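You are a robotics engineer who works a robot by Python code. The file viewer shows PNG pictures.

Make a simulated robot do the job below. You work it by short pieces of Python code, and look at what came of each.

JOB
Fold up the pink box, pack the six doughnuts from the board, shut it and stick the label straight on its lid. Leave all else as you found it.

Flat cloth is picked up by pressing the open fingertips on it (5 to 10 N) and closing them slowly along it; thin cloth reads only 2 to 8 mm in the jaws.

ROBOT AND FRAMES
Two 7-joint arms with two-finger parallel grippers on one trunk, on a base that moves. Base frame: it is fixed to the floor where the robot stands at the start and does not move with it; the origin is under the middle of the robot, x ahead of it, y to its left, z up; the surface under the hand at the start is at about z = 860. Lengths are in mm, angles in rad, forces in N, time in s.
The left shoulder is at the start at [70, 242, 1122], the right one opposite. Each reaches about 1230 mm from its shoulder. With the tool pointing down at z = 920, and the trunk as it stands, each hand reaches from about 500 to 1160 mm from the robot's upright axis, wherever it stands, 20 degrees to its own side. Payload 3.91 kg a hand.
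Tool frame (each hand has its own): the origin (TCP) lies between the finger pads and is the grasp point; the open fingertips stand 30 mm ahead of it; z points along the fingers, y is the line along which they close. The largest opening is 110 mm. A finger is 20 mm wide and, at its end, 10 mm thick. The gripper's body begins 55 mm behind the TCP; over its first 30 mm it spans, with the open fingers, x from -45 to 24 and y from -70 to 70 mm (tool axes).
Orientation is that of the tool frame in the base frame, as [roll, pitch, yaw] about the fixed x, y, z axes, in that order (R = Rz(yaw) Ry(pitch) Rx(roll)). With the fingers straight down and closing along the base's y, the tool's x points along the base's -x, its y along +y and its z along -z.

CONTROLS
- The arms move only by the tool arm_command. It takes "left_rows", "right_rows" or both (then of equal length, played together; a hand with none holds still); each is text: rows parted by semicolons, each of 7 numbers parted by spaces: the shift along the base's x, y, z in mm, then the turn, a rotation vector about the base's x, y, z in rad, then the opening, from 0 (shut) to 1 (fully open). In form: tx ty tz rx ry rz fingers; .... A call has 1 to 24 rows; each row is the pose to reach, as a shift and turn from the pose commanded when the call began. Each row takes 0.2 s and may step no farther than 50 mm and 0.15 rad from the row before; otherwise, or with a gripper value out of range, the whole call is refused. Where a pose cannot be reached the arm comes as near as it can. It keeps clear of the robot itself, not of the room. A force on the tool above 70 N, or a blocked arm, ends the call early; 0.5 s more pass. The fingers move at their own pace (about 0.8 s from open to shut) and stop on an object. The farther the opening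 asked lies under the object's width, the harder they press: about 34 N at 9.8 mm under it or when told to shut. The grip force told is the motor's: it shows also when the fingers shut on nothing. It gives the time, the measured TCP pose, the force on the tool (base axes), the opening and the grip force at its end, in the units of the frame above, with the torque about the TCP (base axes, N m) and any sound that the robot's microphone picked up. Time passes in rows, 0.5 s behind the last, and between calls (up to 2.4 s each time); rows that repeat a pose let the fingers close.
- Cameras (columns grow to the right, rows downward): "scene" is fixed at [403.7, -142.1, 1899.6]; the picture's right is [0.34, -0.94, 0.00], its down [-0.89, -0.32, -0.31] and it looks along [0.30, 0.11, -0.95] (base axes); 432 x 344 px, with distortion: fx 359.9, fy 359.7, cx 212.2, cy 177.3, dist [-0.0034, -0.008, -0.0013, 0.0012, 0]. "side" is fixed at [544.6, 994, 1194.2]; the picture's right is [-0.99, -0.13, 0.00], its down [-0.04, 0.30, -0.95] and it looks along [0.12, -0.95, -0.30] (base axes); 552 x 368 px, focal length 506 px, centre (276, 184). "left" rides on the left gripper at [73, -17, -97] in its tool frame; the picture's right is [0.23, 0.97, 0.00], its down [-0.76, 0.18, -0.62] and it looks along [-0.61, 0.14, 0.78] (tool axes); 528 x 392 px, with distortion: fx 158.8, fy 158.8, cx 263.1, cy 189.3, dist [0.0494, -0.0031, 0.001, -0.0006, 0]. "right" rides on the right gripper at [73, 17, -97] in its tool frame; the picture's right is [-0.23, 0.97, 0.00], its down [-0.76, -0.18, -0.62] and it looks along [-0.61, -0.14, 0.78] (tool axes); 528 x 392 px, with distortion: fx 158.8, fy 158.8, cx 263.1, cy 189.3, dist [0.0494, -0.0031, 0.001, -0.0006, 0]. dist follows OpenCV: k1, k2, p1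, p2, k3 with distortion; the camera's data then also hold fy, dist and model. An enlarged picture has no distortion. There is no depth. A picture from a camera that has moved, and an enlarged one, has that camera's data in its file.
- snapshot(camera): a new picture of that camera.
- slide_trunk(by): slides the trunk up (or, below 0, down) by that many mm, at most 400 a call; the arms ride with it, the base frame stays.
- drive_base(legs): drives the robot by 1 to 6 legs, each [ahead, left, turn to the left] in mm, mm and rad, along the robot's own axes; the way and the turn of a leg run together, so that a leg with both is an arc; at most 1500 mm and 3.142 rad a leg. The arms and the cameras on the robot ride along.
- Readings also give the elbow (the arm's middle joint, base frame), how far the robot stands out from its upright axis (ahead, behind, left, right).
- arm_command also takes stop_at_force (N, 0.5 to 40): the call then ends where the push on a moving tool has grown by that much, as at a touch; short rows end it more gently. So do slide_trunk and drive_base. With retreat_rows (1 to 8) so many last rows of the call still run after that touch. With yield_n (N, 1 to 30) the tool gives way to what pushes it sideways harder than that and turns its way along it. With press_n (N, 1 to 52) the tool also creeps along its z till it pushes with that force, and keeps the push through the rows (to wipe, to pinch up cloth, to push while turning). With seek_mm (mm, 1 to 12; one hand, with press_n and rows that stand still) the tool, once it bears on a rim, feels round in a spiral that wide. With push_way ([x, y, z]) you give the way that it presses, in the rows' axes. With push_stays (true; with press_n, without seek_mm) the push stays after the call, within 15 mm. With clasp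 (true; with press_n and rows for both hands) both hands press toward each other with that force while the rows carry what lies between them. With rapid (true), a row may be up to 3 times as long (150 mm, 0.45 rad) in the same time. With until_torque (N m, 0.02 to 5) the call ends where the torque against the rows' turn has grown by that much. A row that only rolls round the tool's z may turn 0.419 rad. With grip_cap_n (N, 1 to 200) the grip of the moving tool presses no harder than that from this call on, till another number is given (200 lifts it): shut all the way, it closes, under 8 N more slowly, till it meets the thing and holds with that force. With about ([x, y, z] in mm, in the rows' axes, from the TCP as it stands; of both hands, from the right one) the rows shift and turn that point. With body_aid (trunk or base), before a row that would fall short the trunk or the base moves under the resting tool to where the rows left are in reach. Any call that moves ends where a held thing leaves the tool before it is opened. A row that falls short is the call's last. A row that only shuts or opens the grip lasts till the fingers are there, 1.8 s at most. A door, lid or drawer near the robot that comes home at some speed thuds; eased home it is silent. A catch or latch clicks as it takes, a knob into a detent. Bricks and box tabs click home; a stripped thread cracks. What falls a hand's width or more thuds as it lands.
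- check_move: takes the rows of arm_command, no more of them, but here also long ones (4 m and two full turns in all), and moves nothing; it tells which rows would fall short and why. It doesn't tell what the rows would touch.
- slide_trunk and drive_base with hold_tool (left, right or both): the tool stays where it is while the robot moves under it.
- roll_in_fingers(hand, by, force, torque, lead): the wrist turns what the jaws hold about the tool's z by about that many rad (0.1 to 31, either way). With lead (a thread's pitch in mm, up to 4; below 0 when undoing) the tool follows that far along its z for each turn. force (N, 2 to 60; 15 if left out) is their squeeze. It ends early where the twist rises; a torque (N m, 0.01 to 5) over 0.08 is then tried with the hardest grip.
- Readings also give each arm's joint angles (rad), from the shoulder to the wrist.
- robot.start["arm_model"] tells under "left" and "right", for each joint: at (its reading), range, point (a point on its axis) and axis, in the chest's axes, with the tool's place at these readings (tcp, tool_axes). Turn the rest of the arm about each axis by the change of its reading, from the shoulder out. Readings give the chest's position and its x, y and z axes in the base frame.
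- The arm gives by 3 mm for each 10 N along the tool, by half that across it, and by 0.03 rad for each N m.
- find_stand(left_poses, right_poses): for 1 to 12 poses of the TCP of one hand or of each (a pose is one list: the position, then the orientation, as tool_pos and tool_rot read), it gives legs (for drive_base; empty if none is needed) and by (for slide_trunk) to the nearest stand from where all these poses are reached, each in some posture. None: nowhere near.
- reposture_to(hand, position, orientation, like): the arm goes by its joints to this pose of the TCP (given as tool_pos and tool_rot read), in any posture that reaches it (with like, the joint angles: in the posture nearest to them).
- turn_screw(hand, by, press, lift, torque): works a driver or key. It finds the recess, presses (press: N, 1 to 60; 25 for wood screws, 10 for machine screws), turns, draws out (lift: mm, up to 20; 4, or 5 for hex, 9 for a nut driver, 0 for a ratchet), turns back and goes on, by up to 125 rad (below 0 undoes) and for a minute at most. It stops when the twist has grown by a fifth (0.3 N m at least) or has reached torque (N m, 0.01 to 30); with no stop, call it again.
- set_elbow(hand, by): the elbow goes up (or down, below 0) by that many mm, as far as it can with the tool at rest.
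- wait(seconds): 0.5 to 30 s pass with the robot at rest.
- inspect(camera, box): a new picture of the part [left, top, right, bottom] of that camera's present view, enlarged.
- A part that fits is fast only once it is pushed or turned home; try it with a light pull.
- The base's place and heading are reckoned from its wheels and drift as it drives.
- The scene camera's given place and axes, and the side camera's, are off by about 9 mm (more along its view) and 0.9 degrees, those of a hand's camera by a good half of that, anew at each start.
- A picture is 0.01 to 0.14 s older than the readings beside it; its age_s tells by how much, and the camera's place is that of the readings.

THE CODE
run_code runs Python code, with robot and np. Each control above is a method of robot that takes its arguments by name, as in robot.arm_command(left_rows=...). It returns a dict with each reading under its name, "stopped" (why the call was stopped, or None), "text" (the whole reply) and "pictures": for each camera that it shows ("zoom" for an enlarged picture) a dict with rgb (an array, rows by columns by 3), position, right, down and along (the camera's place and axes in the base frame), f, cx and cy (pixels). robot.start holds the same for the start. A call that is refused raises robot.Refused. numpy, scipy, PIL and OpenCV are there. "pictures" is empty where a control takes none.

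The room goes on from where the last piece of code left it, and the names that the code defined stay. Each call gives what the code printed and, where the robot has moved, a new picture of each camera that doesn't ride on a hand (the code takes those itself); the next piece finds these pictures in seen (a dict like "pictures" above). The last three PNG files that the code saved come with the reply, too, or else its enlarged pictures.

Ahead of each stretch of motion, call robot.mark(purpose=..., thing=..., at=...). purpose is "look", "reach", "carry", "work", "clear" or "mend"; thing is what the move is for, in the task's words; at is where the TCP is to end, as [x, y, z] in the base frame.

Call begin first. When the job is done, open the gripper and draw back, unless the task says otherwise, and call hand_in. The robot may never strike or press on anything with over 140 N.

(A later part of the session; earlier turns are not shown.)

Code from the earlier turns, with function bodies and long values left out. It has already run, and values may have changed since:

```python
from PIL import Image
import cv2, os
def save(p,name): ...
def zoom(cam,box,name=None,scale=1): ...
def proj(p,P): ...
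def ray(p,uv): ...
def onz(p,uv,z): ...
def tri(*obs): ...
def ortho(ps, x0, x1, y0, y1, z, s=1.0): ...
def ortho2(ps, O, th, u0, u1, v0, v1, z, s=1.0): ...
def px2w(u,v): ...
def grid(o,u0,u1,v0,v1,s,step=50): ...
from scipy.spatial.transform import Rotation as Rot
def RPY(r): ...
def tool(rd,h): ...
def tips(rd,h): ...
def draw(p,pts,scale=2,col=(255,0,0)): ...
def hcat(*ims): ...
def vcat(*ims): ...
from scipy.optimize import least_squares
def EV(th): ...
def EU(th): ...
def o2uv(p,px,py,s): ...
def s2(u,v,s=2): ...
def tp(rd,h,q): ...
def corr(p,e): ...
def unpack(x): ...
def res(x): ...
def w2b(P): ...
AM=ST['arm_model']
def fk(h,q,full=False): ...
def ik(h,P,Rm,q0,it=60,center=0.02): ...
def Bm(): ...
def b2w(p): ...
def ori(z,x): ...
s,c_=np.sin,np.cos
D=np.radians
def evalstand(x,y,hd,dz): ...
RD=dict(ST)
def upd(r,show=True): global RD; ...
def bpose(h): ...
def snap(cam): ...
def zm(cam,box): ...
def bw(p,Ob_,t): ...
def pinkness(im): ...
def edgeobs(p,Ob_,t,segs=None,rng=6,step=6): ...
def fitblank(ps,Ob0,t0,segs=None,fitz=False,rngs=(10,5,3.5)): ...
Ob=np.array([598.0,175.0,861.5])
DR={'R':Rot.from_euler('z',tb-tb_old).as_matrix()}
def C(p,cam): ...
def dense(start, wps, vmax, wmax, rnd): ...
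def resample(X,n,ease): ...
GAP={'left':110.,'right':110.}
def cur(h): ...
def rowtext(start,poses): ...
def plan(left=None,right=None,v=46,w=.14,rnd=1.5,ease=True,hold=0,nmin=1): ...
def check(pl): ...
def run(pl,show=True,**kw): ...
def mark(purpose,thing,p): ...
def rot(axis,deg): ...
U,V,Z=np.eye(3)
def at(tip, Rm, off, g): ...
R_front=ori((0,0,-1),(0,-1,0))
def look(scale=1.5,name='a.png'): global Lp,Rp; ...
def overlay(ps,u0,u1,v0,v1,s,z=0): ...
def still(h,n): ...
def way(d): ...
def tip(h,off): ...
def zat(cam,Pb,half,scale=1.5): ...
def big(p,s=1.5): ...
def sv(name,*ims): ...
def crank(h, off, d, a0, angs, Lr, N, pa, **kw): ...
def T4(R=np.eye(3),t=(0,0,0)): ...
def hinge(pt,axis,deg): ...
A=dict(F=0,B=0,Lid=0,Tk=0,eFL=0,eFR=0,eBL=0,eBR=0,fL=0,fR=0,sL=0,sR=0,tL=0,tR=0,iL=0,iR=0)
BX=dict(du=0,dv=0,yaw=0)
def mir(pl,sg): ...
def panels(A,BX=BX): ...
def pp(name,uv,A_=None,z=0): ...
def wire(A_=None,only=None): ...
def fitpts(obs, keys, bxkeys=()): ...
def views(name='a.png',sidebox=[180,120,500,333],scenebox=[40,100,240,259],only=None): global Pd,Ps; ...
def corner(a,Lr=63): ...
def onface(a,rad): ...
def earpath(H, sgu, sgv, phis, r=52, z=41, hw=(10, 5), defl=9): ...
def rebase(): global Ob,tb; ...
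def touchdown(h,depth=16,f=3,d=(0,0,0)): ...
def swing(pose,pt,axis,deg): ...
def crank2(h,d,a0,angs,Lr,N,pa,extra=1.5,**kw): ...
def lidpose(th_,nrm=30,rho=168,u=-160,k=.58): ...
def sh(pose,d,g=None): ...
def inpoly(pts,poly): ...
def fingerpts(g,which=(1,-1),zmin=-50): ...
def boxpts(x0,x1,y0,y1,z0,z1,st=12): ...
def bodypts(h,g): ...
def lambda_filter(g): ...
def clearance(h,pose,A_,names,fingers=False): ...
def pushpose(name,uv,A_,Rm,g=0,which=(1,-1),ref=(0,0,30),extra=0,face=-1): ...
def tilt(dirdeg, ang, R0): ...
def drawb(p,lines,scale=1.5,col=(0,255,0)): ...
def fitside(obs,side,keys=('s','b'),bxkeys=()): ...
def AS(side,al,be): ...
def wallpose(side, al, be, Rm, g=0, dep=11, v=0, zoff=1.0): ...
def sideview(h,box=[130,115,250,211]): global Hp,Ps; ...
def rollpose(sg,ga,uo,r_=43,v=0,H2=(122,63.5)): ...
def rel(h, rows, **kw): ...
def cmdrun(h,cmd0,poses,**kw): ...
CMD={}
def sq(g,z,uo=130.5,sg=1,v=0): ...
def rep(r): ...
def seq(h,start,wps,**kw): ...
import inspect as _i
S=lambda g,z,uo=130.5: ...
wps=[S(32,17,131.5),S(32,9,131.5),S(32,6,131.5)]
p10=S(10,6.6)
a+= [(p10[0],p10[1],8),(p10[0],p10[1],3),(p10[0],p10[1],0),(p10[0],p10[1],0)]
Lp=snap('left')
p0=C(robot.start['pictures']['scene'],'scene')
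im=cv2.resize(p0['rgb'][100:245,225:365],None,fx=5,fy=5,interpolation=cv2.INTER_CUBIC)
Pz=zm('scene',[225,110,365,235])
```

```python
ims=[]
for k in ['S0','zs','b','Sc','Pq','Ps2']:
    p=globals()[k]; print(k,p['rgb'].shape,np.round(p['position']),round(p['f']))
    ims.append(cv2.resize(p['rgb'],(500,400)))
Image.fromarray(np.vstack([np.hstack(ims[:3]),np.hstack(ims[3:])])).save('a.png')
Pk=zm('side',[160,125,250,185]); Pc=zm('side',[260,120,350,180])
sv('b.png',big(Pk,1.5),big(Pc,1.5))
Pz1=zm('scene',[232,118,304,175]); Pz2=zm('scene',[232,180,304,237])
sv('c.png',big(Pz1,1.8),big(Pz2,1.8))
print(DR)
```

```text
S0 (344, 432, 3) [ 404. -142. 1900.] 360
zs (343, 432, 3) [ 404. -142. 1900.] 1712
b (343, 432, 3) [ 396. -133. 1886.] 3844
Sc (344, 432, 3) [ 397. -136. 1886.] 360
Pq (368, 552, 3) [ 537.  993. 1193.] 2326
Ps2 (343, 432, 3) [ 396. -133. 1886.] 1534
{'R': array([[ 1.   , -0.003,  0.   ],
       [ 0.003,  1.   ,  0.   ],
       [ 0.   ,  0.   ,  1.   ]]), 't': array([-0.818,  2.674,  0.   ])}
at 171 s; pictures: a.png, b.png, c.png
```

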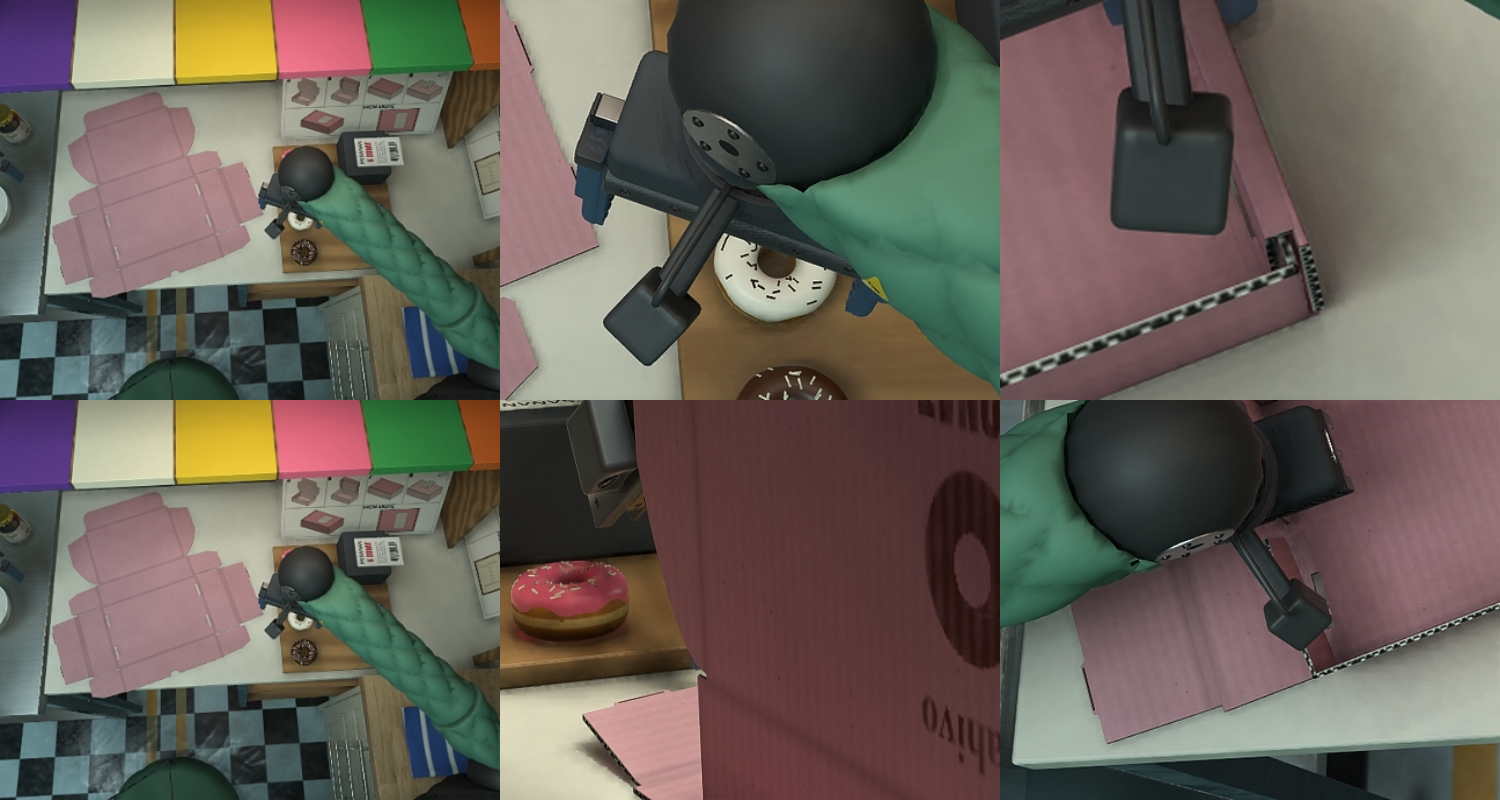

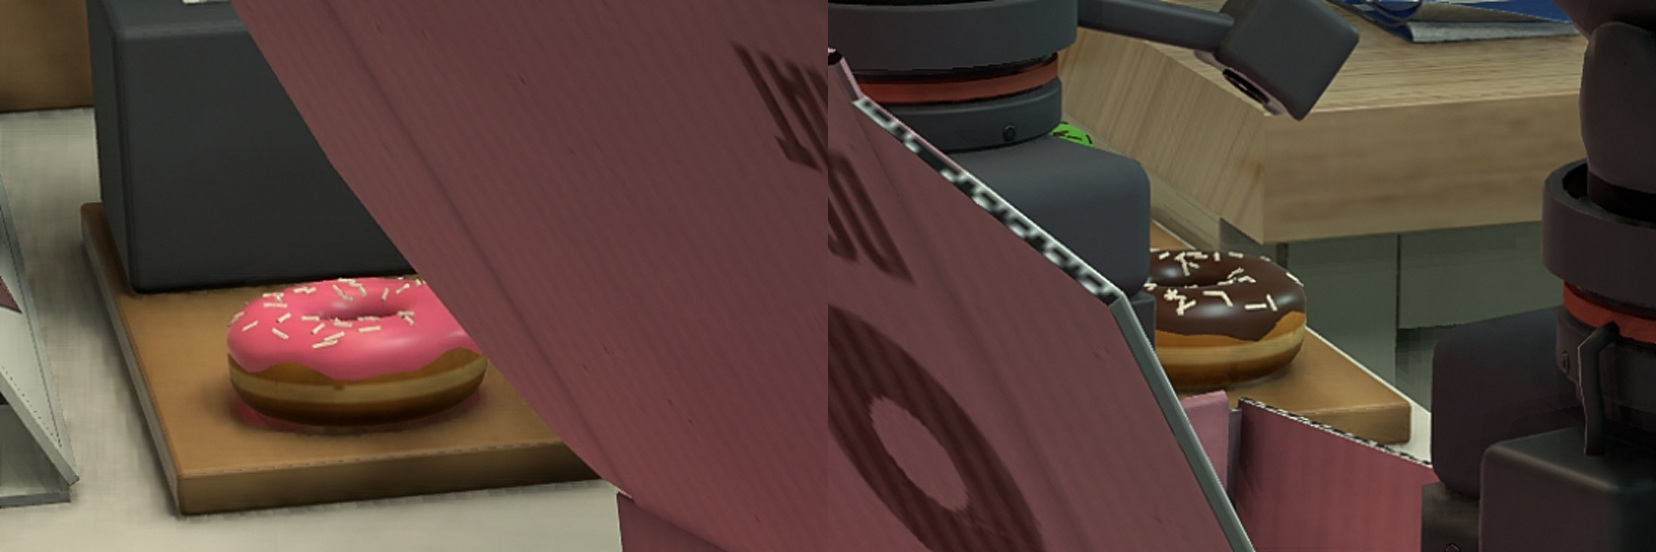

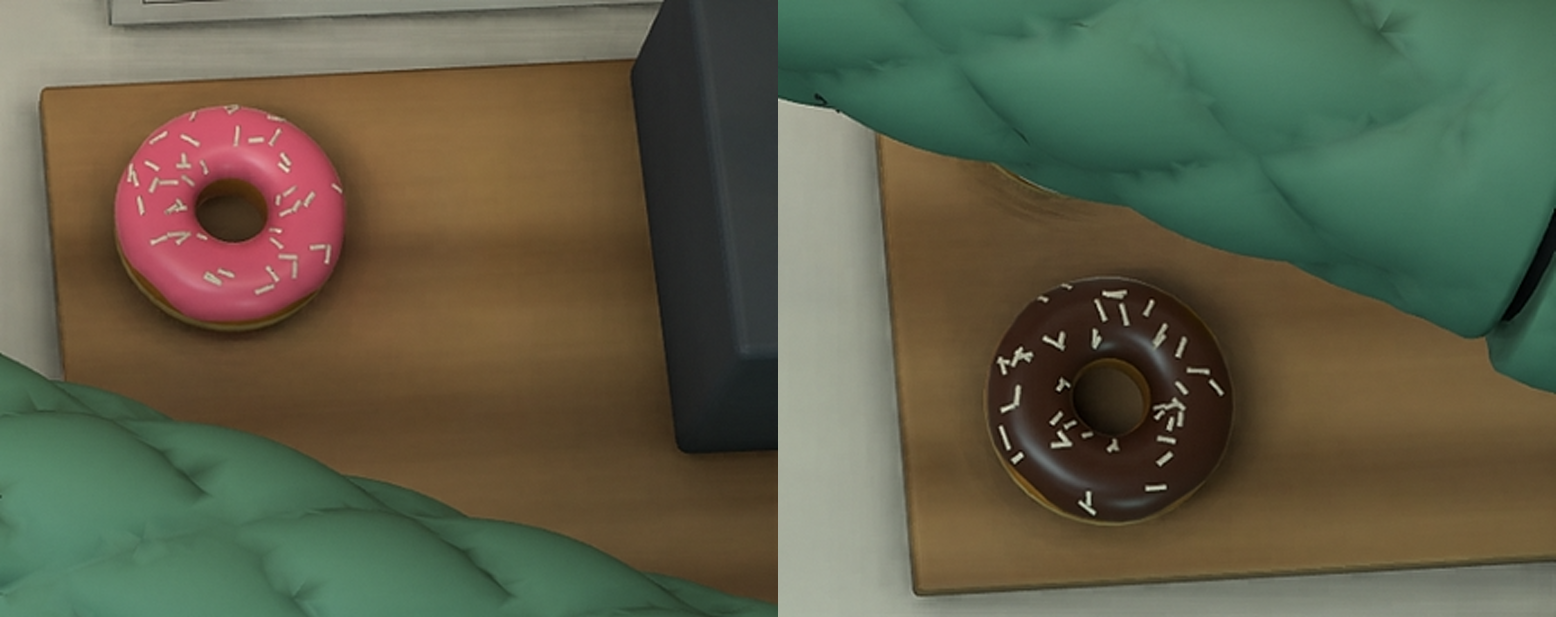

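```python
def T2(*o): 
    X,e=tri(*[(p,s2(u,v,sc)) for p,(u,v),sc in o]); return np.round(X,1),np.round(w2b(X),1),np.round(e,1)
print('board BL top',T2((Pz1,(41,90),1.8),(Pk,(180,475),1.5)))
print('board FL top',T2((Pz2,(914-778,592),1.8),(Pc,(1410-828,405),1.5)))
print('pink c',T2((Pz1,(231,217),1.8),(Pk,(357,353),1.5)))
print('choc c',T2((Pz2,(1110-778,400),1.8),(Pc,(1190-828,320),1.5)))
for z in (-2,0):
    print('board foot',w2b(onz(Pk,s2(182,514,1.5),Ob[2]+z)))
zc=Ob[2]+24
for p,a,b in((Pz1,(115,217),(347,217)),(Pz2,(984-778,400),(1236-778,400))):
    print(np.linalg.norm(onz(p,s2(*a,1.8),zc)-onz(p,s2(*b,1.8),zc)))
Xp=tri((Pz1,s2(231,217,1.8)),(Pk,s2(357,353,1.5)))[0]
dist=(Xp-Pk['position'])@Pk['along']; k=dist/Pk['f']/1.5
print('side scale',k,'dia',260*k,'silh h',(428-277)*k,'elev',np.degrees(np.arcsin((Pk['position']-Xp)[2]/np.linalg.norm(Pk['position']-Xp))))
sc0=C(robot.start['pictures']['scene'],'scene')
for n,px in dict(pink=(253,137),white=(260,187),choc=(262,216),yellow=(291,185),purple=(322,183),green=(327,213)).items():
    print(n,np.round(w2b(onz(sc0,px,zc)),1))
print('printer',[np.round(w2b(onz(Pz1,s2(*q,1.8),Ob[2]+10))) for q in[(632,75),(680,450)]])
```

```text
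board BL top (array([890.9, -33.9, 869.7]), array([352.8,  83.9,   8.2]), array([0., 0.]))
board FL top (array([ 580.8, -167.6,  868.9]), array([ 247.4, -237. ,    7.4]), array([0.5, 0.5]))
pink c (array([865.3, -98.3, 883. ]), array([384. ,  22. ,  21.5]), array([0.5, 0.5]))
choc c (array([ 642.2, -199.4,  882.3]), array([ 311.9, -212. ,   20.8]), array([1.3, 1.3]))
board foot [354.003  83.549  -2.   ]
board foot [347.98  86.04   0.  ]
65.16551020955603
65.99050242426063
side scale 0.25082373625655535 dia 65.2141714267044 silh h 37.87438417473986 elev 15.22676164753127
pink [383.9  25.1  24. ]
white [ 340.3 -127.8   24. ]
choc [ 311.3 -208.3   24. ]
yellow [ 426.7 -154.9   24. ]
purple [ 513.6 -182.    24. ]
green [ 486.7 -267.2   24. ]
printer [array([513.,  26.,  10.]), array([476., -84.,  10.])]
at 171 s; pictures: none, as the robot has not moved
```

```python
A.update(AS('L',90,180)); A['F']=86.5
def Rg(ca,t):
    R=rot(Z,-ca)@R_front; x=R[:,0]
    return rot(np.cross(Z,x),t)@R
def gpose(c,ca,t,g,zc=None):
    # doughnut centre c lies 9.5 mm from the fingertips
    return at(c,Rg(ca,t),(0,0,20.5),g)
SL={'BL':(-72,38),'BM':(0,38),'BR':(72,38),'FL':(-72,-34),'FM':(0,-34),'FR':(72,-34)}
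def clr(slot,ca,t,others,g=74):
    c=np.r_[SL[slot],14.5]; p,R,_=gpose(c,ca,t,g)
    F=fingerpts(g)@R.T+p; Fw=F[F[:,2]<66]
    w=min((120-abs(Fw[:,0])).min(),(82-abs(Fw[:,1])).min())
    Fd=F[F[:,2]<26]
    nb=min([np.linalg.norm(Fd[:,:2]-SL[o],axis=1).min()-32.8 for o in others]+[99])
    b=clearance('right',(p,R,g),A,['Lid','fL','fR','Tk'],True)
    return round(w,1),round(nb,1),min(list(b.values())+[30])
order=['BL','BM','BR','FL','FM','FR']
for i,s_ in enumerate(order):
    res=[]
    for ca in range(-60,151,5):
        for t in (0,5,10,15):
            c=clr(s_,ca,t,order[:i]); res.append((min(c),ca,t,c))
    res.sort(reverse=True)
    print(s_,res[:3]); print('   t=0',[r for r in res if r[2]==0][:4]); print('   ca>0',[r for r in res if 0<r[1]<90][:3])
print(AM['right']['range'])
```

```text
BL [(np.float64(3.3), -40, 15, (np.float64(3.3), 99, 12)), (np.float64(2.5), -40, 10, (np.float64(2.5), 99, 9)), (np.float64(2.0), -45, 15, (np.float64(2.0), 99, 9))]
   t=0 [(np.float64(1.0), 40, 0, (np.float64(1.0), 99, 3)), (np.float64(1.0), -40, 0, (np.float64(1.0), 99, 3)), (0, 140, 0, (np.float64(1.0), 99, 0)), (np.float64(-0.5), 135, 0, (np.float64(-0.5), 99, 0))]
   ca>0 [(np.float64(1.0), 40, 0, (np.float64(1.0), 99, 3)), (np.float64(0.2), 45, 5, (np.float64(0.2), 99, 3)), (np.float64(-0.5), 45, 0, (np.float64(-0.5), 99, 1))]
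BM [(np.float64(3.1), 40, 5, (np.float64(3.1), np.float64(3.5), 6)), (np.float64(3.1), -40, 5, (np.float64(3.1), np.float64(3.6), 6)), (np.float64(2.9), -40, 10, (np.float64(4.1), np.float64(2.9), 9))]
   t=0 [(np.float64(2.3), 40, 0, (np.float64(2.3), np.float64(4.4), 3)), (np.float64(2.3), -40, 0, (np.float64(2.3), np.float64(4.4), 3)), (np.float64(0.7), 35, 0, (np.float64(5.4), np.float64(0.7), 6)), (np.float64(0.7), -35, 0, (np.float64(5.4), np.float64(0.7), 6))]
   ca>0 [(np.float64(3.1), 40, 5, (np.float64(3.1), np.float64(3.5), 6)), (np.float64(2.3), 40, 0, (np.float64(2.3), np.float64(4.4), 3)), (np.float64(2.0), 45, 15, (np.float64(2.0), np.float64(4.8), 9))]
BR [(np.float64(2.0), 45, 15, (np.float64(2.0), np.float64(4.8), 9)), (np.float64(1.7), 40, 5, (np.float64(1.7), np.float64(3.5), 6)), (np.float64(1.5), 40, 10, (np.float64(2.5), np.float64(1.5), 9))]
   t=0 [(np.float64(1.0), 40, 0, (np.float64(1.0), np.float64(4.4), 3)), (np.float64(1.0), -40, 0, (np.float64(1.0), np.float64(4.4), 3)), (0, 140, 0, (np.float64(1.0), np.float64(4.4), 0)), (np.float64(-0.5), 135, 0, (np.float64(-0.5), np.float64(8.3), 0))]
   ca>0 [(np.float64(2.0), 45, 15, (np.float64(2.0), np.float64(4.8), 9)), (np.float64(1.7), 40, 5, (np.float64(1.7), np.float64(3.5), 6)), (np.float64(1.5), 40, 10, (np.float64(2.5), np.float64(1.5), 9))]
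FL [(np.float64(3.5), 135, 0, (np.float64(3.5), np.float64(8.3), 30)), (np.float64(3.5), 45, 0, (np.float64(3.5), np.float64(8.3), 30)), (np.float64(3.5), -45, 0, (np.float64(3.5), np.float64(8.3), 30))]
   t=0 [(np.float64(3.5), 135, 0, (np.float64(3.5), np.float64(8.3), 30)), (np.float64(3.5), 45, 0, (np.float64(3.5), np.float64(8.3), 30)), (np.float64(3.5), -45, 0, (np.float64(3.5), np.float64(8.3), 30)), (np.float64(1.0), 140, 0, (np.float64(1.0), np.float64(12.4), 30))]
   ca>0 [(np.float64(3.5), 45, 0, (np.float64(3.5), np.float64(8.3), 30)), (np.float64(1.0), 50, 0, (np.float64(1.0), np.float64(4.4), 30)), (np.float64(1.0), 40, 0, (np.float64(1.0), np.float64(12.4), 30))]
FM [(np.float64(5.1), 135, 10, (np.float64(5.1), np.float64(6.1), 30)), (np.float64(4.8), 135, 15, (np.float64(6.0), np.float64(4.8), 23)), (np.float64(4.4), 140, 0, (np.float64(6.3), np.float64(4.4), 30))]
   t=0 [(np.float64(4.4), 140, 0, (np.float64(6.3), np.float64(4.4), 30)), (np.float64(4.4), 40, 0, (np.float64(6.3), np.float64(4.4), 30)), (np.float64(4.4), -40, 0, (np.float64(6.3), np.float64(4.4), 30)), (np.float64(3.5), 135, 0, (np.float64(3.5), np.float64(8.3), 30))]
   ca>0 [(np.float64(4.4), 40, 0, (np.float64(6.3), np.float64(4.4), 30)), (np.float64(3.5), 45, 0, (np.float64(3.5), np.float64(8.3), 30)), (np.float64(2.8), 40, 5, (np.float64(2.8), np.float64(3.5), 30))]
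FR [(np.float64(5.1), 135, 10, (np.float64(5.1), np.float64(6.1), 30)), (np.float64(4.8), 135, 15, (np.float64(6.0), np.float64(4.8), 23)), (np.float64(4.2), 135, 5, (np.float64(4.2), np.float64(7.4), 30))]
   t=0 [(np.float64(3.5), 135, 0, (np.float64(3.5), np.float64(8.3), 30)), (np.float64(3.5), 45, 0, (np.float64(3.5), np.float64(8.3), 30)), (np.float64(3.5), -45, 0, (np.float64(3.5), np.float64(8.3), 30)), (np.float64(1.0), 140, 0, (np.float64(1.0), np.float64(4.4), 30))]
   ca>0 [(np.float64(3.5), 45, 0, (np.float64(3.5), np.float64(8.3), 30)), (np.float64(1.7), 40, 5, (np.float64(1.7), np.float64(3.5), 30)), (np.float64(1.0), 50, 0, (np.float64(1.0), np.float64(4.4), 30))]
[[-1.15192, 2.96706], [-0.40143, 2.56563], [-2.56563, 2.56563], [0.03491, 2.51327], [-2.86234, 2.86234], [-2.00713, 2.00713], [-3.00197, 3.00197]]
at 171 s; pictures: none, as the robot has not moved
```

```python
Pd=zm('side',[155,60,365,200]); Pd2=zm('side',[225,130,405,250]); Ps=zm('scene',[30,65,200,200])
on=['Lid','Tk','fL','fR','B','sL']
sv('a.png',drawb(Pd,wire(only=on),1.6),drawb(Ps,wire(only=on),1.8))
sv('b.png',big(Pd,1.6),big(Ps,1.8))
```

```text
at 171 s; pictures: a.png, b.png
```

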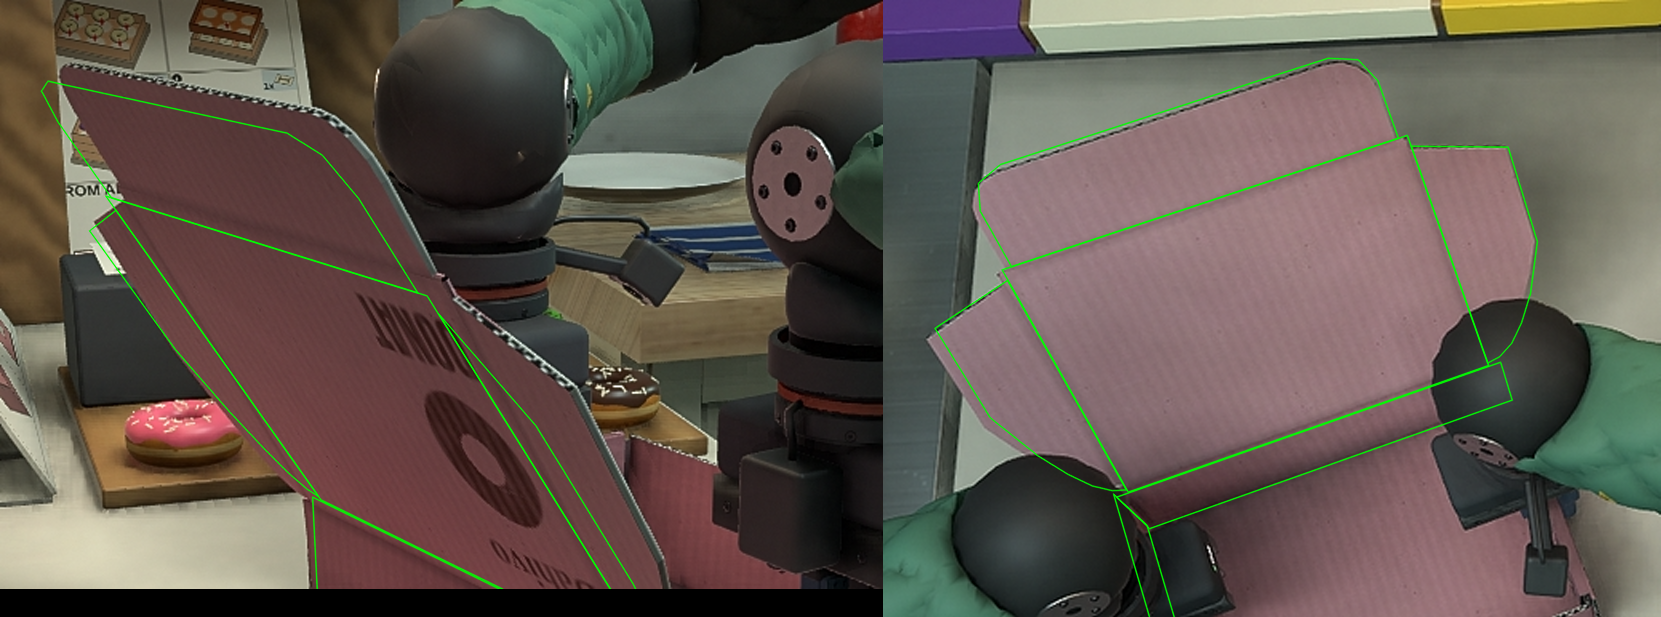

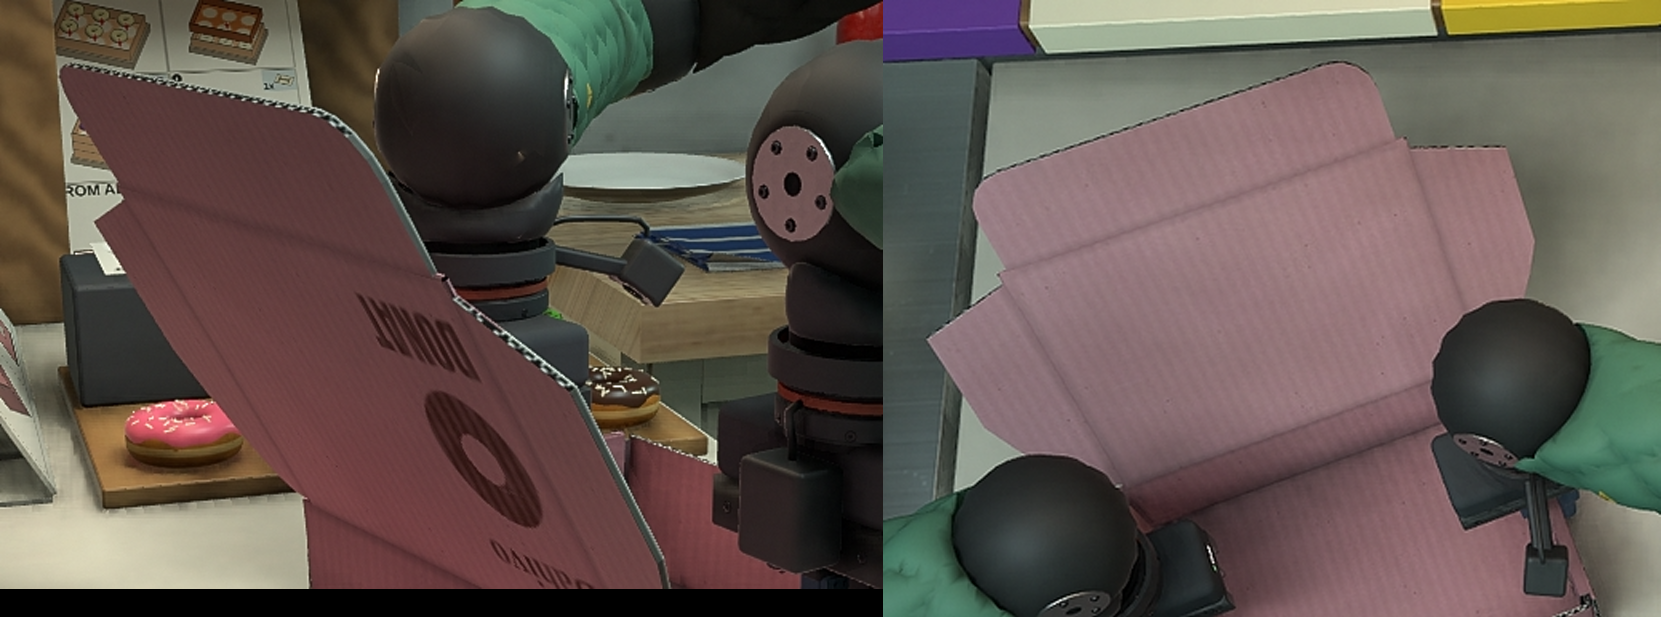

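```python
obs=[(Pd,(443,277),1.6,'Lid',(-117.6,312)),(Pd,(578,386),1.6,'fL',(-170.6,285.3)),(Pd,(664,555),1.6,'fL',(-170.6,220)),(Pd,(100,217),1.6,'fR',(170.6,285.3)),(Pd,(308,495),1.6,'B',(125.5,147))]
obs+=[(Ps,(x-883,y),1.8,n,uv) for x,y,n,uv in [(998,272,'Lid',(-117.6,312)),(927,339,'fL',(-170.6,285.3)),(979,424,'fL',(-170.6,220)),(1406,138,'Lid',(117.6,312)),(1507,146,'fR',(170.6,285.3)),(1535,240,'fR',(170.6,220)),(1121,486,'Lid',(-117.6,147))]]
fitpts(obs,['B','Lid','fL','fR'],['du','dv','yaw'])
def AL(L,phL=None,phR=None,tk=None):
    d=dict(A); d['Lid']=L+90-A['B']
    if phL is not None: d['fL']=phL
    if phR is not None: d['fR']=phR
    if tk is not None: d['Tk']=tk
    return d
def flappose(side,L,ph,ga,up,g=0,d=112,w=27,back=0,lift=0):
    sg=1 if side=='R' else -1; A_=AL(L,ph,ph); M=panels(A_,BX)['f'+side][0]
    wd=sg*M[:3,0]; dd=M[:3,1]; P=(M@np.array([sg*(117.6+w),147+d,-1.5,1]))[:3]+[0,0,lift]
    z=-(c_(D(ga))*dd+s(D(ga))*wd); x=(s(D(ga))*dd-c_(D(ga))*wd)*(1 if up else -1)
    return at(P-back*z,ori(z,x),(0,0,30),g)
L0=A['Lid']+A['B']-90; print('L0',L0)
def chest():
    return np.array(RD['chest position']),np.array(RD['chest axes']).T
def iktrack(h,poses,q=None,show=True):
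    c,Rc=chest(); q=np.array(RD[h+'_joint angles']) if q is None else q; rg=np.array(AM[h]['range'])
    for p,R,g in poses:
        q,e,er,pts=ik(h,Rc.T@(b2w(p)-c),Rc.T@Bm()@R,q)
        wr=p-190*R[:,2]; ww=b2w(wr)
        if show: print(np.round(q,2),'err %.0f %.2f'%(e,er),'marg %.2f'%np.minimum(q-rg[:,0],rg[:,1]-q).min(),'elb',np.round(w2b(c+Rc@pts[3])),'wrist',np.round(wr),'a %.0f'%(ww[0]*c_(D(22.6))+ww[1]*s(D(22.6))))
    return q
st=[(L0,0),(-18,8),(-8,35),(-2,70),(2,96),(20,96),(35,96),(46,96)]
for h,side,ga,up in(('left','L',42,False),('right','R',42,True)):
    print(h); iktrack(h,[flappose(side,L,ph,ga,up) for L,ph in st])
```

```text
{'B': np.float64(89.2), 'Lid': np.float64(-28.0), 'fL': np.float64(-1.8), 'fR': np.float64(0.3)} {'du': np.float64(-2.19), 'dv': np.float64(3.36), 'yaw': np.float64(-0.19)} [-0.3 -0.1 -0.7 -0.5 -1.  -0.3 -0.1  1.1 -0.8  2.6 -0.8  0.6 -0.7  0.9  1.7  1.5 -0.4  0.4 -0.4  2.  -0.6  0.6  1.   0.2]
L0 -28.824694353713994
left
[ 1.05  0.76 -1.    1.59  1.98 -1.38 -0.46] err 0 0.00 marg 0.62 elb [-665. -104.  223.] wrist [-293.  222.  303.] a 731
[ 1.06  0.84 -1.03  1.79  1.77 -1.22 -0.3 ] err 0 0.00 marg 0.72 elb [-702. -121.  239.] wrist [-292.  151.  331.] a 665
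[ 1.14  0.91 -1.17  2.08  1.22 -1.09  0.42] err 0 0.00 marg 0.44 elb [-732. -129.  274.] wrist [-262.   28.  348.] a 558
[ 1.33  0.81 -1.45  2.21  0.74 -1.4   1.3 ] err 0 0.00 marg 0.30 elb [-680.  -82.  321.] wrist [-180.  -65.  343.] a 496
[ 1.65  0.63 -1.83  2.18  0.78 -1.62  1.94] err 0 0.00 marg 0.34 elb [-587.  -32.  438.] wrist [-102.  -94.  331.] a 494
[ 1.55  0.58 -1.89  2.27  0.37 -1.84  2.05] err 0 0.00 marg 0.17 elb [-564.  -24.  389.] wrist [-102. -168.  261.] a 423
[ 0.48  0.44 -0.97  2.28 -0.64 -1.7   1.15] err 0 0.00 marg 0.23 elb [-553. -255.  -26.] wrist [-102. -211.  188.] a 383
[ 0.13  0.25 -0.73  2.24 -1.01 -1.29  1.04] err 0 0.00 marg 0.27 elb [-496. -425. -111.] wrist [-102. -230.  128.] a 365
right
[ 1.5   0.58 -1.65  1.17 -0.73  1.58 -1.07] err 0 0.00 marg 0.43 elb [ 430. -256.  370.] wrist [290. 220. 303.] a 918
[ 1.47  0.72 -1.56  1.42 -0.91  1.35 -0.95] err 0 0.00 marg 0.66 elb [ 482. -311.  364.] wrist [288. 149. 331.] a 851
[ 1.41  0.9  -1.47  1.79 -1.35  0.98 -0.35] err 0 0.00 marg 0.73 elb [ 534. -391.  354.] wrist [258.  27. 348.] a 725
[ 1.4   0.93 -1.5   2.06 -2.1   0.98  0.69] err 0 0.00 marg 0.46 elb [ 542. -406.  351.] wrist [175. -66. 343.] a 610
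[ 1.5   0.84 -1.66  2.14 -2.43  1.24  1.35] err 0 0.00 marg 0.37 elb [ 518. -360.  378.] wrist [ 97. -95. 331.] a 558
[ 1.3   0.91 -1.6   2.27 -2.86  1.24  1.52] err 13 0.07 marg 0.00 elb [ 535. -405.  309.] wrist [  97. -169.  261.] a 487
[ 1.11  0.94 -1.57  2.35 -2.86  1.26  1.63] err 94 0.52 marg 0.00 elb [ 538. -444.  252.] wrist [  96. -212.  188.] a 447
[ 1.17  0.94 -1.78  2.4  -2.86  1.37  1.81] err 155 0.84 marg 0.00 elb [ 540. -439.  265.] wrist [  96. -231.  128.] a 429
at 171 s; pictures: none, as the robot has not moved
```

```python
from scipy.optimize import minimize
def bestq(h,pose,q0,dz=0,back=0):
    c,Rc=chest(); c=c+[0,0,dz]-back*Rc[:,0]; p,R,g=pose; P=Rc.T@(b2w(p)-c); Rm=Rc.T@Bm()@R; rg=np.array(AM[h]['range'])
    def rs(q):
        p_,r_=fk(h,q); m=np.minimum(q-rg[:,0],rg[:,1]-q)
        return np.r_[(P-p_)/2,Rot.from_matrix(Rm@r_.T).as_rotvec()*100,np.exp(-m*4)]
    so=least_squares(rs,q0); q=so.x; pts=fk(h,q,True)[2]
    return q,np.minimum(q-rg[:,0],rg[:,1]-q).min(),w2b(c+Rc@pts[3])
for ga,d,Lend in((42,112,45),(27,88,45),(27,88,40),(15,100,45),(8,110,45)):
    for dz,back in((0,0),(-150,0),(0,150)):
        q,m,e=bestq('right',flappose('R',Lend,96,ga,True,d=d),np.array([1.4,.9,-1.6,2.2,-2.7,1.25,1.5]),dz,back)
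        print(ga,d,Lend,dz,back,np.round(q,2),round(m,2),np.round(e))
print('left')
for ga,d,Lend in((42,112,45),(32,120,45),(32,120,40)):
    for dz,back in((0,0),(-150,0),(0,150)):
        q,m,e=bestq('left',flappose('L',Lend,96,ga,False,d=d),np.array([1.4,.7,-1.7,2.2,.3,-1.7,1.9]),dz,back)
        print(ga,d,Lend,dz,back,np.round(q,2),round(m,2),np.round(e))
```

```text
42 112 45 0 0 [-0.08 -0.34  0.05  2.27 -2.84  0.75 -0.5 ] 0.02 [-113. -618. -103.]
42 112 45 -150 0 [ 2.32  0.3  -2.81  2.41 -3.23  1.5   2.77] -0.37 [ 301. -292.  586.]
42 112 45 0 150 [ 2.02  0.14 -2.91  1.97 -3.28  1.41  2.95] -0.41 [ 205. -328.  612.]
27 88 45 0 0 [ 2.03  0.38 -2.74  2.26 -3.24  1.33  2.64] -0.38 [ 354. -239.  604.]
27 88 45 -150 0 [ 1.15  0.94 -1.31  2.37 -3.    1.27  1.42] -0.14 [ 542. -436.  125.]
27 88 45 0 150 [ 0.27 -0.22  0.05  1.95 -3.05  0.99 -0.24] -0.18 [ -47. -602.  -89.]
27 88 40 0 0 [ 0.07 -0.17 -0.06  2.27 -3.1   1.19 -0.13] -0.24 [ -11. -561. -120.]
27 88 40 -150 0 [ 1.47  0.95 -1.6   2.36 -2.85  1.25  1.54] 0.01 [ 549. -415.  221.]
27 88 40 0 150 [ 0.65  0.64 -0.81  1.95 -3.03  1.02  0.94] -0.17 [ 388. -580.   67.]
15 100 45 0 0 [ 0.87  0.91 -1.21  2.29 -2.98  1.22  1.3 ] -0.11 [ 522. -468.  186.]
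15 100 45 -150 0 [ 1.57  0.96 -1.66  2.36 -2.67  1.23  1.52] 0.15 [ 552. -418.  254.]
15 100 45 0 150 [ 1.1   0.82 -1.35  1.97 -2.86  1.02  1.29] 0.01 [ 470. -536.  235.]
8 110 45 0 0 [ 1.23  0.95 -1.55  2.3  -2.79  1.2   1.44] 0.08 [ 543. -430.  292.]
8 110 45 -150 0 [ 1.7   0.96 -1.73  2.35 -2.47  1.21  1.49] 0.16 [ 550. -417.  295.]
8 110 45 0 150 [ 1.39  0.83 -1.66  1.97 -2.66  0.99  1.39] 0.2 [ 481. -509.  336.]
left
42 112 45 0 0 [ 0.15  0.26 -0.75  2.24 -0.98 -1.32  1.03] 0.27 [-500. -414. -108.]
42 112 45 -150 0 [ 2.15  0.16 -2.44  2.38  0.55 -1.93  2.7 ] 0.07 [-366.  -76.  531.]
42 112 45 0 150 [ 0.42  0.3  -0.77  1.97 -0.81 -1.3   1.15] 0.54 [-521. -427.  -57.]
32 120 45 0 0 [ 1.82  0.26 -2.4   2.3   0.38 -1.94  2.61] 0.06 [-402.  -12.  518.]
32 120 45 -150 0 [ 2.15  0.29 -2.32  2.41  0.62 -1.81  2.57] 0.11 [-429.  -71.  526.]
32 120 45 0 150 [ 0.41  0.25 -0.69  2.02 -0.63 -1.38  1.  ] 0.49 [-496. -431.  -63.]
32 120 40 0 0 [ 1.83  0.33 -2.33  2.31  0.41 -1.87  2.53] 0.14 [-438.  -13.  518.]
32 120 40 -150 0 [ 2.14  0.36 -2.26  2.4   0.67 -1.75  2.48] 0.12 [-464.  -72.  522.]
32 120 40 0 150 [ 1.59  0.51 -2.01  2.02  0.21 -1.68  2.1 ] 0.33 [-561. -161.  404.]
at 171 s; pictures: none, as the robot has not moved
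```

```python
def run2(pl,cmd0={},show=True,**kw):
    n=len(next(iter(pl.values()))); starts={h:cmd0.get(h,cur(h)) for h in pl}
    k=int(np.ceil(n/24)); cuts=np.linspace(0,n,k+1).round().astype(int)
    for a,b in zip(cuts[:-1],cuts[1:]):
        r=robot.arm_command(**{h+'_rows':rowtext(starts[h],o[a:b]) for h,o in pl.items()},**kw)
        for h,o in pl.items(): starts[h]=o[b-1]; GAP[h]=o[b-1][2]; CMD[h]=o[b-1]
        upd(r,show and (b==n or r['stopped']))
        if r['stopped']: break
    return r
def pad(pl):
    n=max(len(o) for o in pl.values()); return {h:o+[o[-1]]*(n-len(o)) for h,o in pl.items()}
def aval(p): w=b2w(p); return w[0]*c_(D(22.6))+w[1]*s(D(22.6))
def awn(pose):
    wr=pose[0]-190*pose[1][:,2]; da=aval(wr)-700
    return (426-wr[2]-49) if da>0 else np.hypot(da,426-wr[2])-49
ALLP=['Lid','Tk','fL','fR','F','B','sL','sR','iL','iR','tL','tR']
BX['du']=-0.7; BX['dv']=2.5; BX['yaw']=-0.1; rebase()
pl_,Rl,_=cur('left'); pr,Rr,_=cur('right')
FLp=flappose('L',L0,A['fL'],15,False,g=28,d=90,w=30)
print(np.round(FLp[0],1),np.round(FLp[1],2))
sl=lambda Ra,Rb,t: Rot.from_rotvec(t*Rot.from_matrix(Rb@Ra.T).as_rotvec()).as_matrix()@Ra
l0=(pl_,Rl,24)
lw=[(pl_+[0,0,72],Rl,24),(np.array([-175,25,135.]),sl(Rl,FLp[1],.35),28),(FLp[0]+[-52,-35,-5],sl(Rl,FLp[1],.85),28),sh(FLp,(-45,0,0)),FLp]
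left=[(pl_,Rl,0),l0]+seq('left',l0,lw,v=40,w=.14,rnd=1.0)
DN={'choc':np.array([312.3,-213.5,21.3])}
DN['choc'][:2]=w2b([642.2,-199.4,882.3])[:2]+[-.3,.5]
G1=gpose(DN['choc'],55,0,84)
r0=(pr+[0,0,-4],Rr,26)
rw=[(pr+[0,0,75],Rr,26),(np.r_[G1[0][:2],118],G1[1],84),sh(G1,(0,0,36))]
right=[(r0[0],Rr,0),r0]+seq('right',r0,rw,v=40,w=.14,rnd=1.0)
pl=pad({'left':left,'right':right})
for i in range(len(pl['left'])):
    a,b=pl['left'][i],pl['right'][i]
    print(i,np.round(a[0]),round(a[2]),clearance('left',a,A,ALLP,True),round(awn(a)),'|',np.round(b[0]),round(b[2]),clearance('right',b,A,ALLP,True))
check(pl)
iktrack('left',pl['left'][::4]); iktrack('right',pl['right'][::4]);
```

```text
[-155.3  143.3  165.2] [[-0.97  0.03  0.26]
 [-0.1   0.88 -0.47]
 [-0.24 -0.48 -0.84]]
0 [-123.   -4.   34.] 0 {'sL': 3, 'tL': 0, 'iL': 1} 189 | [126.  -3.  28.] 0 {'sR': 0, 'tR': 0, 'iR': 2}
1 [-123.   -4.   34.] 24 {'sL': 6, 'tL': 7, 'iL': 8} 189 | [126.  -3.  28.] 26 {'sR': 10, 'tR': 8, 'iR': 6}
2 [-123.   -4.   54.] 24 {'sL': 6, 'tL': 7, 'iL': 8} 173 | [126.  -3.  46.] 26 {'sR': 10, 'tR': 8, 'iR': 6}
3 [-124.   -3.   93.] 24 {'sL': 6, 'tL': 8, 'iL': 8} 142 | [126.  -3.  84.] 26 {'sR': 10, 'tR': 8, 'iR': 6}
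4 [-132.    1.  111.] 25 {'sL': 20, 'tL': 18, 'iL': 19} 127 | [136. -14. 107.] 29 {'sR': 16, 'tR': 13, 'iR': 15}
5 [-145.    8.  118.] 26 {'sL': 27, 'tL': 26, 'iL': 27} 120 | [161. -42. 109.] 37 {'sR': 17, 'tR': 16, 'iR': 19}
6 [-157.   15.  125.] 27 {} 112 | [186. -71. 110.] 45 {'sR': 29, 'tR': 30}
7 [-170.   22.  132.] 28 {} 104 | [211. -99. 112.] 52 {}
8 [-178.   33.  138.] 28 {} 93 | [ 236. -127.  113.] 60 {}
9 [-184.   48.  142.] 28 {} 80 | [ 261. -156.  115.] 68 {}
10 [-189.   62.  146.] 28 {} 68 | [ 287. -184.  116.] 76 {}
11 [-195.   76.  150.] 28 {} 59 | [ 309. -209.  113.] 83 {}
12 [-200.   91.  155.] 28 {'fL': 27} 52 | [ 313. -214.   91.] 84 {}
13 [-206.  105.  159.] 28 {'fL': 23} 50 | [ 313. -214.   78.] 84 {}
14 [-204.  123.  162.] 28 {'fL': 17} 51 | [ 313. -214.   78.] 84 {}
15 [-196.  141.  165.] 28 {'fL': 12} 52 | [ 313. -214.   78.] 84 {}
16 [-169.  143.  165.] 28 {'fL': 12} 52 | [ 313. -214.   78.] 84 {}
17 [-155.  143.  165.] 28 {'Lid': 24, 'Tk': 19, 'fL': 12} 52 | [ 313. -214.   78.] 84 {}
18 rows: every row is in reach
[ 1.34  0.68 -1.66  1.96  1.31 -1.42  1.54] err 0 0.00 marg 0.55 elb [-614.  -56.  307.] wrist [-124.   -4.  224.] a 574
[ 1.48  0.72 -1.68  2.01  1.45 -1.41  1.44] err 0 0.00 marg 0.50 elb [-632.  -55.  368.] wrist [-139.    3.  300.] a 576
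[ 1.42  0.85 -1.56  1.96  1.63 -1.35  0.72] err 0 0.00 marg 0.55 elb [-694.  -90.  355.] wrist [-217.   59.  322.] a 604
[ 1.4   0.84 -1.5   1.76  1.88 -1.42 -0.02] err 0 0.00 marg 0.58 elb [-691.  -89.  348.] wrist [-253.  152.  326.] a 681
[ 1.44  0.71 -1.53  1.52  2.04 -1.55 -0.52] err 0 0.00 marg 0.46 elb [-627.  -54.  354.] wrist [-218.  233.  325.] a 768
[ 1.4   0.75 -1.71  1.86 -1.78  1.35 -2.23] err 0 0.00 marg 0.65 elb [ 491. -330.  329.] wrist [127.  -5. 218.] a 655
[ 1.52  0.79 -1.73  1.93 -1.68  1.4  -2.17] err 0 0.00 marg 0.58 elb [ 507. -343.  382.] wrist [137. -16. 297.] a 647
[ 1.46  1.09 -1.67  2.14 -1.72  1.44 -1.74] err 0 0.00 marg 0.37 elb [ 579. -486.  374.] wrist [ 237. -128.  303.] a 573
[ 1.3   1.32 -1.56  2.24 -1.78  1.42 -1.48] err 0 0.00 marg 0.28 elb [ 604. -612.  363.] wrist [ 313. -214.  281.] a 517
[ 1.25  1.32 -1.53  2.23 -1.8   1.41 -1.48] err 0 0.00 marg 0.28 elb [ 603. -612.  355.] wrist [ 313. -214.  268.] a 517
at 171 s; pictures: scene, side
```

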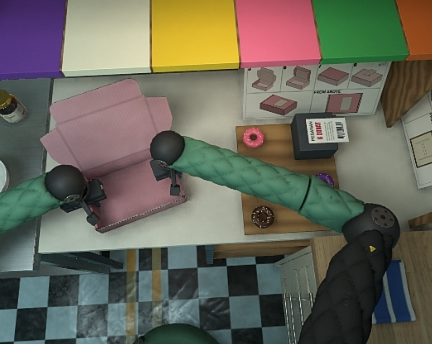

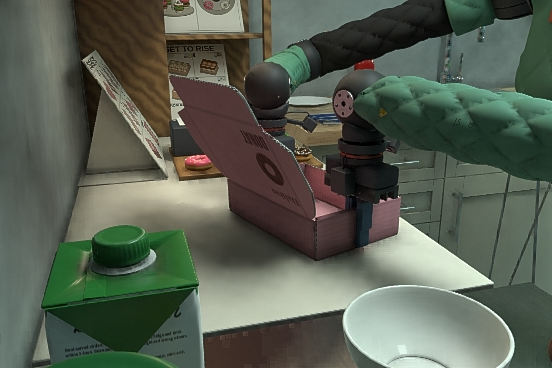

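```python
left=[(pl_,Rl,0),l0]+seq('left',l0,lw,v=34,w=.14,rnd=1.0)
right=[(r0[0],Rr,0),r0]+seq('right',r0,rw,v=32,w=.14,rnd=1.0)
pl=pad({'left':left,'right':right})
mark('reach','chocolate doughnut',sh(G1,(0,0,36))[0])
r=run2(pl,cmd0={'left':(pl_+[-1.1,0,-4.2],Rl,0),'right':(pr+[0,0,-7],Rr,0)})
print(np.round(FLp[0],1),np.round(sh(G1,(0,0,36))[0],1))
Lp=snap('left');Rp=snap('right')
def circ(c,r=32.75,n=24): return [np.array(c)+[r*np.cos(t),r*np.sin(t),0] for t in np.linspace(0,2*np.pi,n+1)]
DN.update(pink=w2b([865.3,-98.3,883.]),**{n:w2b(onz(sc0,px,Ob[2]+21.3))+[0,-3,0] for n,px in dict(white=(260,187),yellow=(291,185),purple=(322,183),green=(327,213)).items()})
sv('a.png',drawb(Lp,wire(),1.5),drawb(Rp,[circ(c) for c in DN.values()],1.5))
views('b.png',sidebox=[155,40,425,220],scenebox=[20,65,220,224])
```

```text
t=175.6 stopped=None
 L tcp [-158.1  143.8  164.1] z [ 0.255 -0.474 -0.843] gap 27.4 F [0.  1.1 1.2] T [-0.    0.03  0.02] g 0 elb [-611.  -64.  259.]
 R tcp [ 314.5 -215.    74. ] z [-0.009 -0.006 -1.   ] gap 84.0 F [-0.6 -0.3  0.1] T [-0.02 -0.01  0.  ] g 0 elb [ 596. -630.  326.] 
[-155.3  143.3  165.2] [ 312.7 -213.5   77.8]
at 176 s; pictures: scene, side, a.png, b.png
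```

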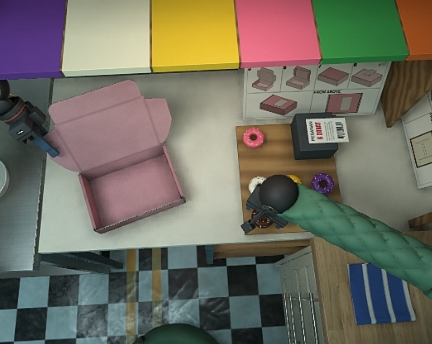

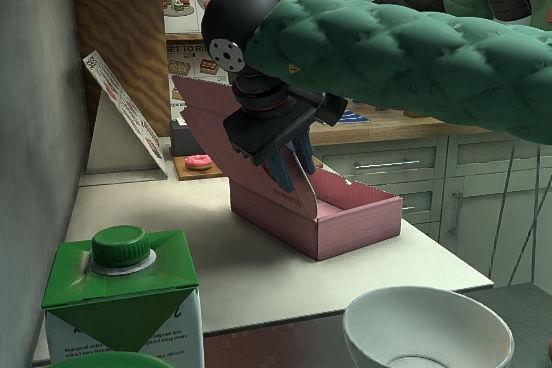

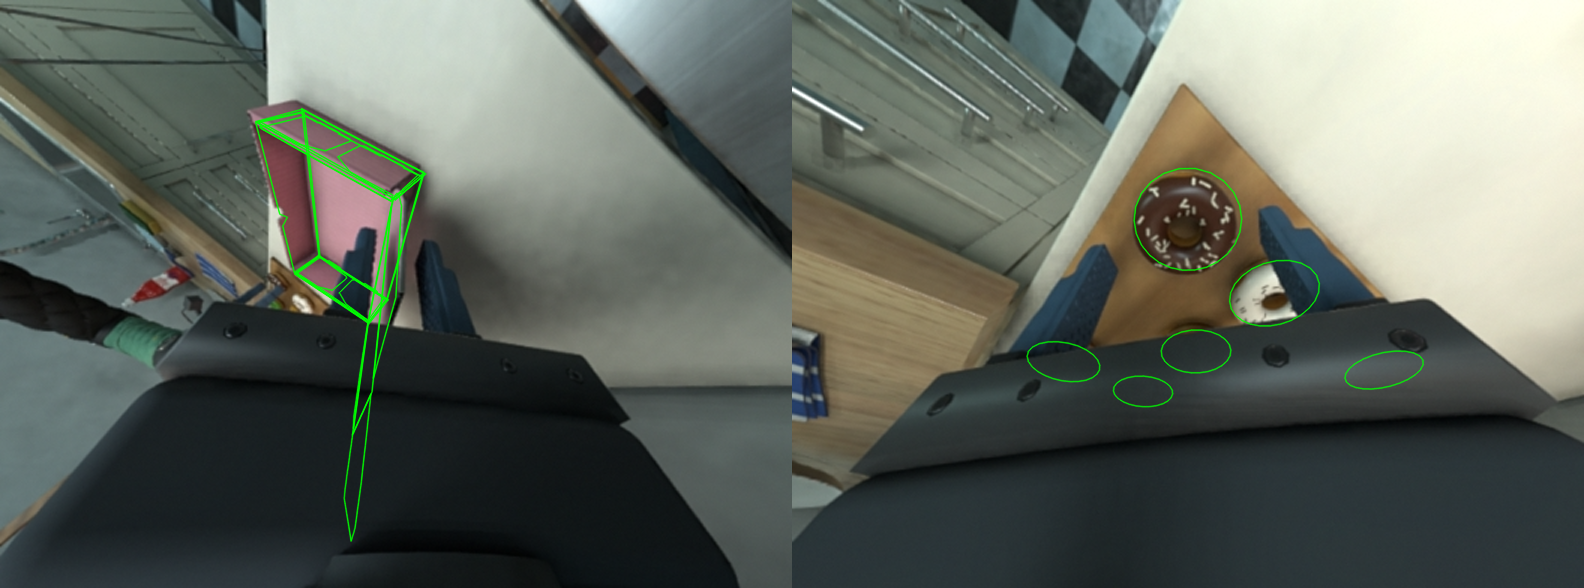

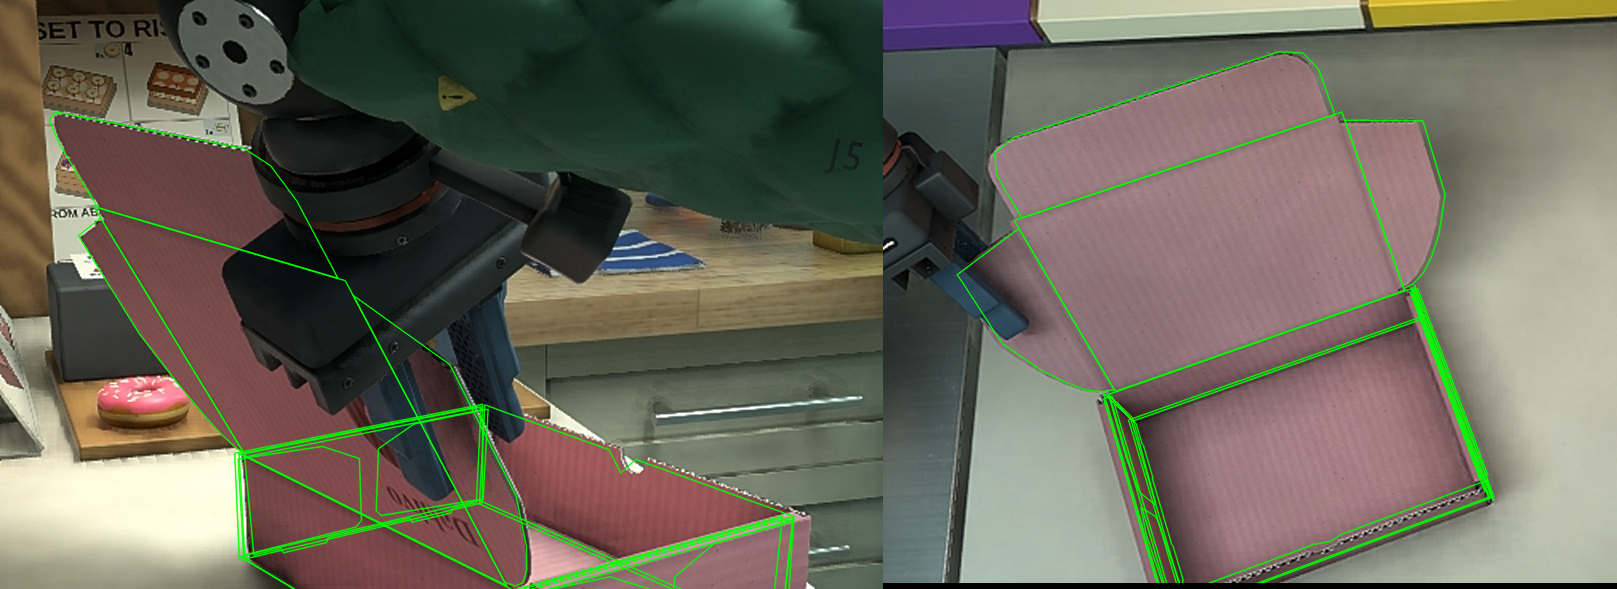

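```python
Ps=zm('scene',[65,130,200,237]); Pd=zm('side',[215,150,425,290])
sv('a.png',big(Ps,2.2),big(Pd,1.7))
Pz=zm('scene',[240,155,345,238]); Lz=zm('left',[200,110,330,240]); Rz=zm('right',[200,90,360,230])
sv('b.png',drawb(Pz,[circ(c) for c in DN.values()],1.8),drawb(Rz,[circ(c) for c in DN.values()],1.6))
sv('c.png',drawb(Lz,wire(only=['fL']),1.6))
```

```text
at 176 s; pictures: a.png, b.png, c.png
```

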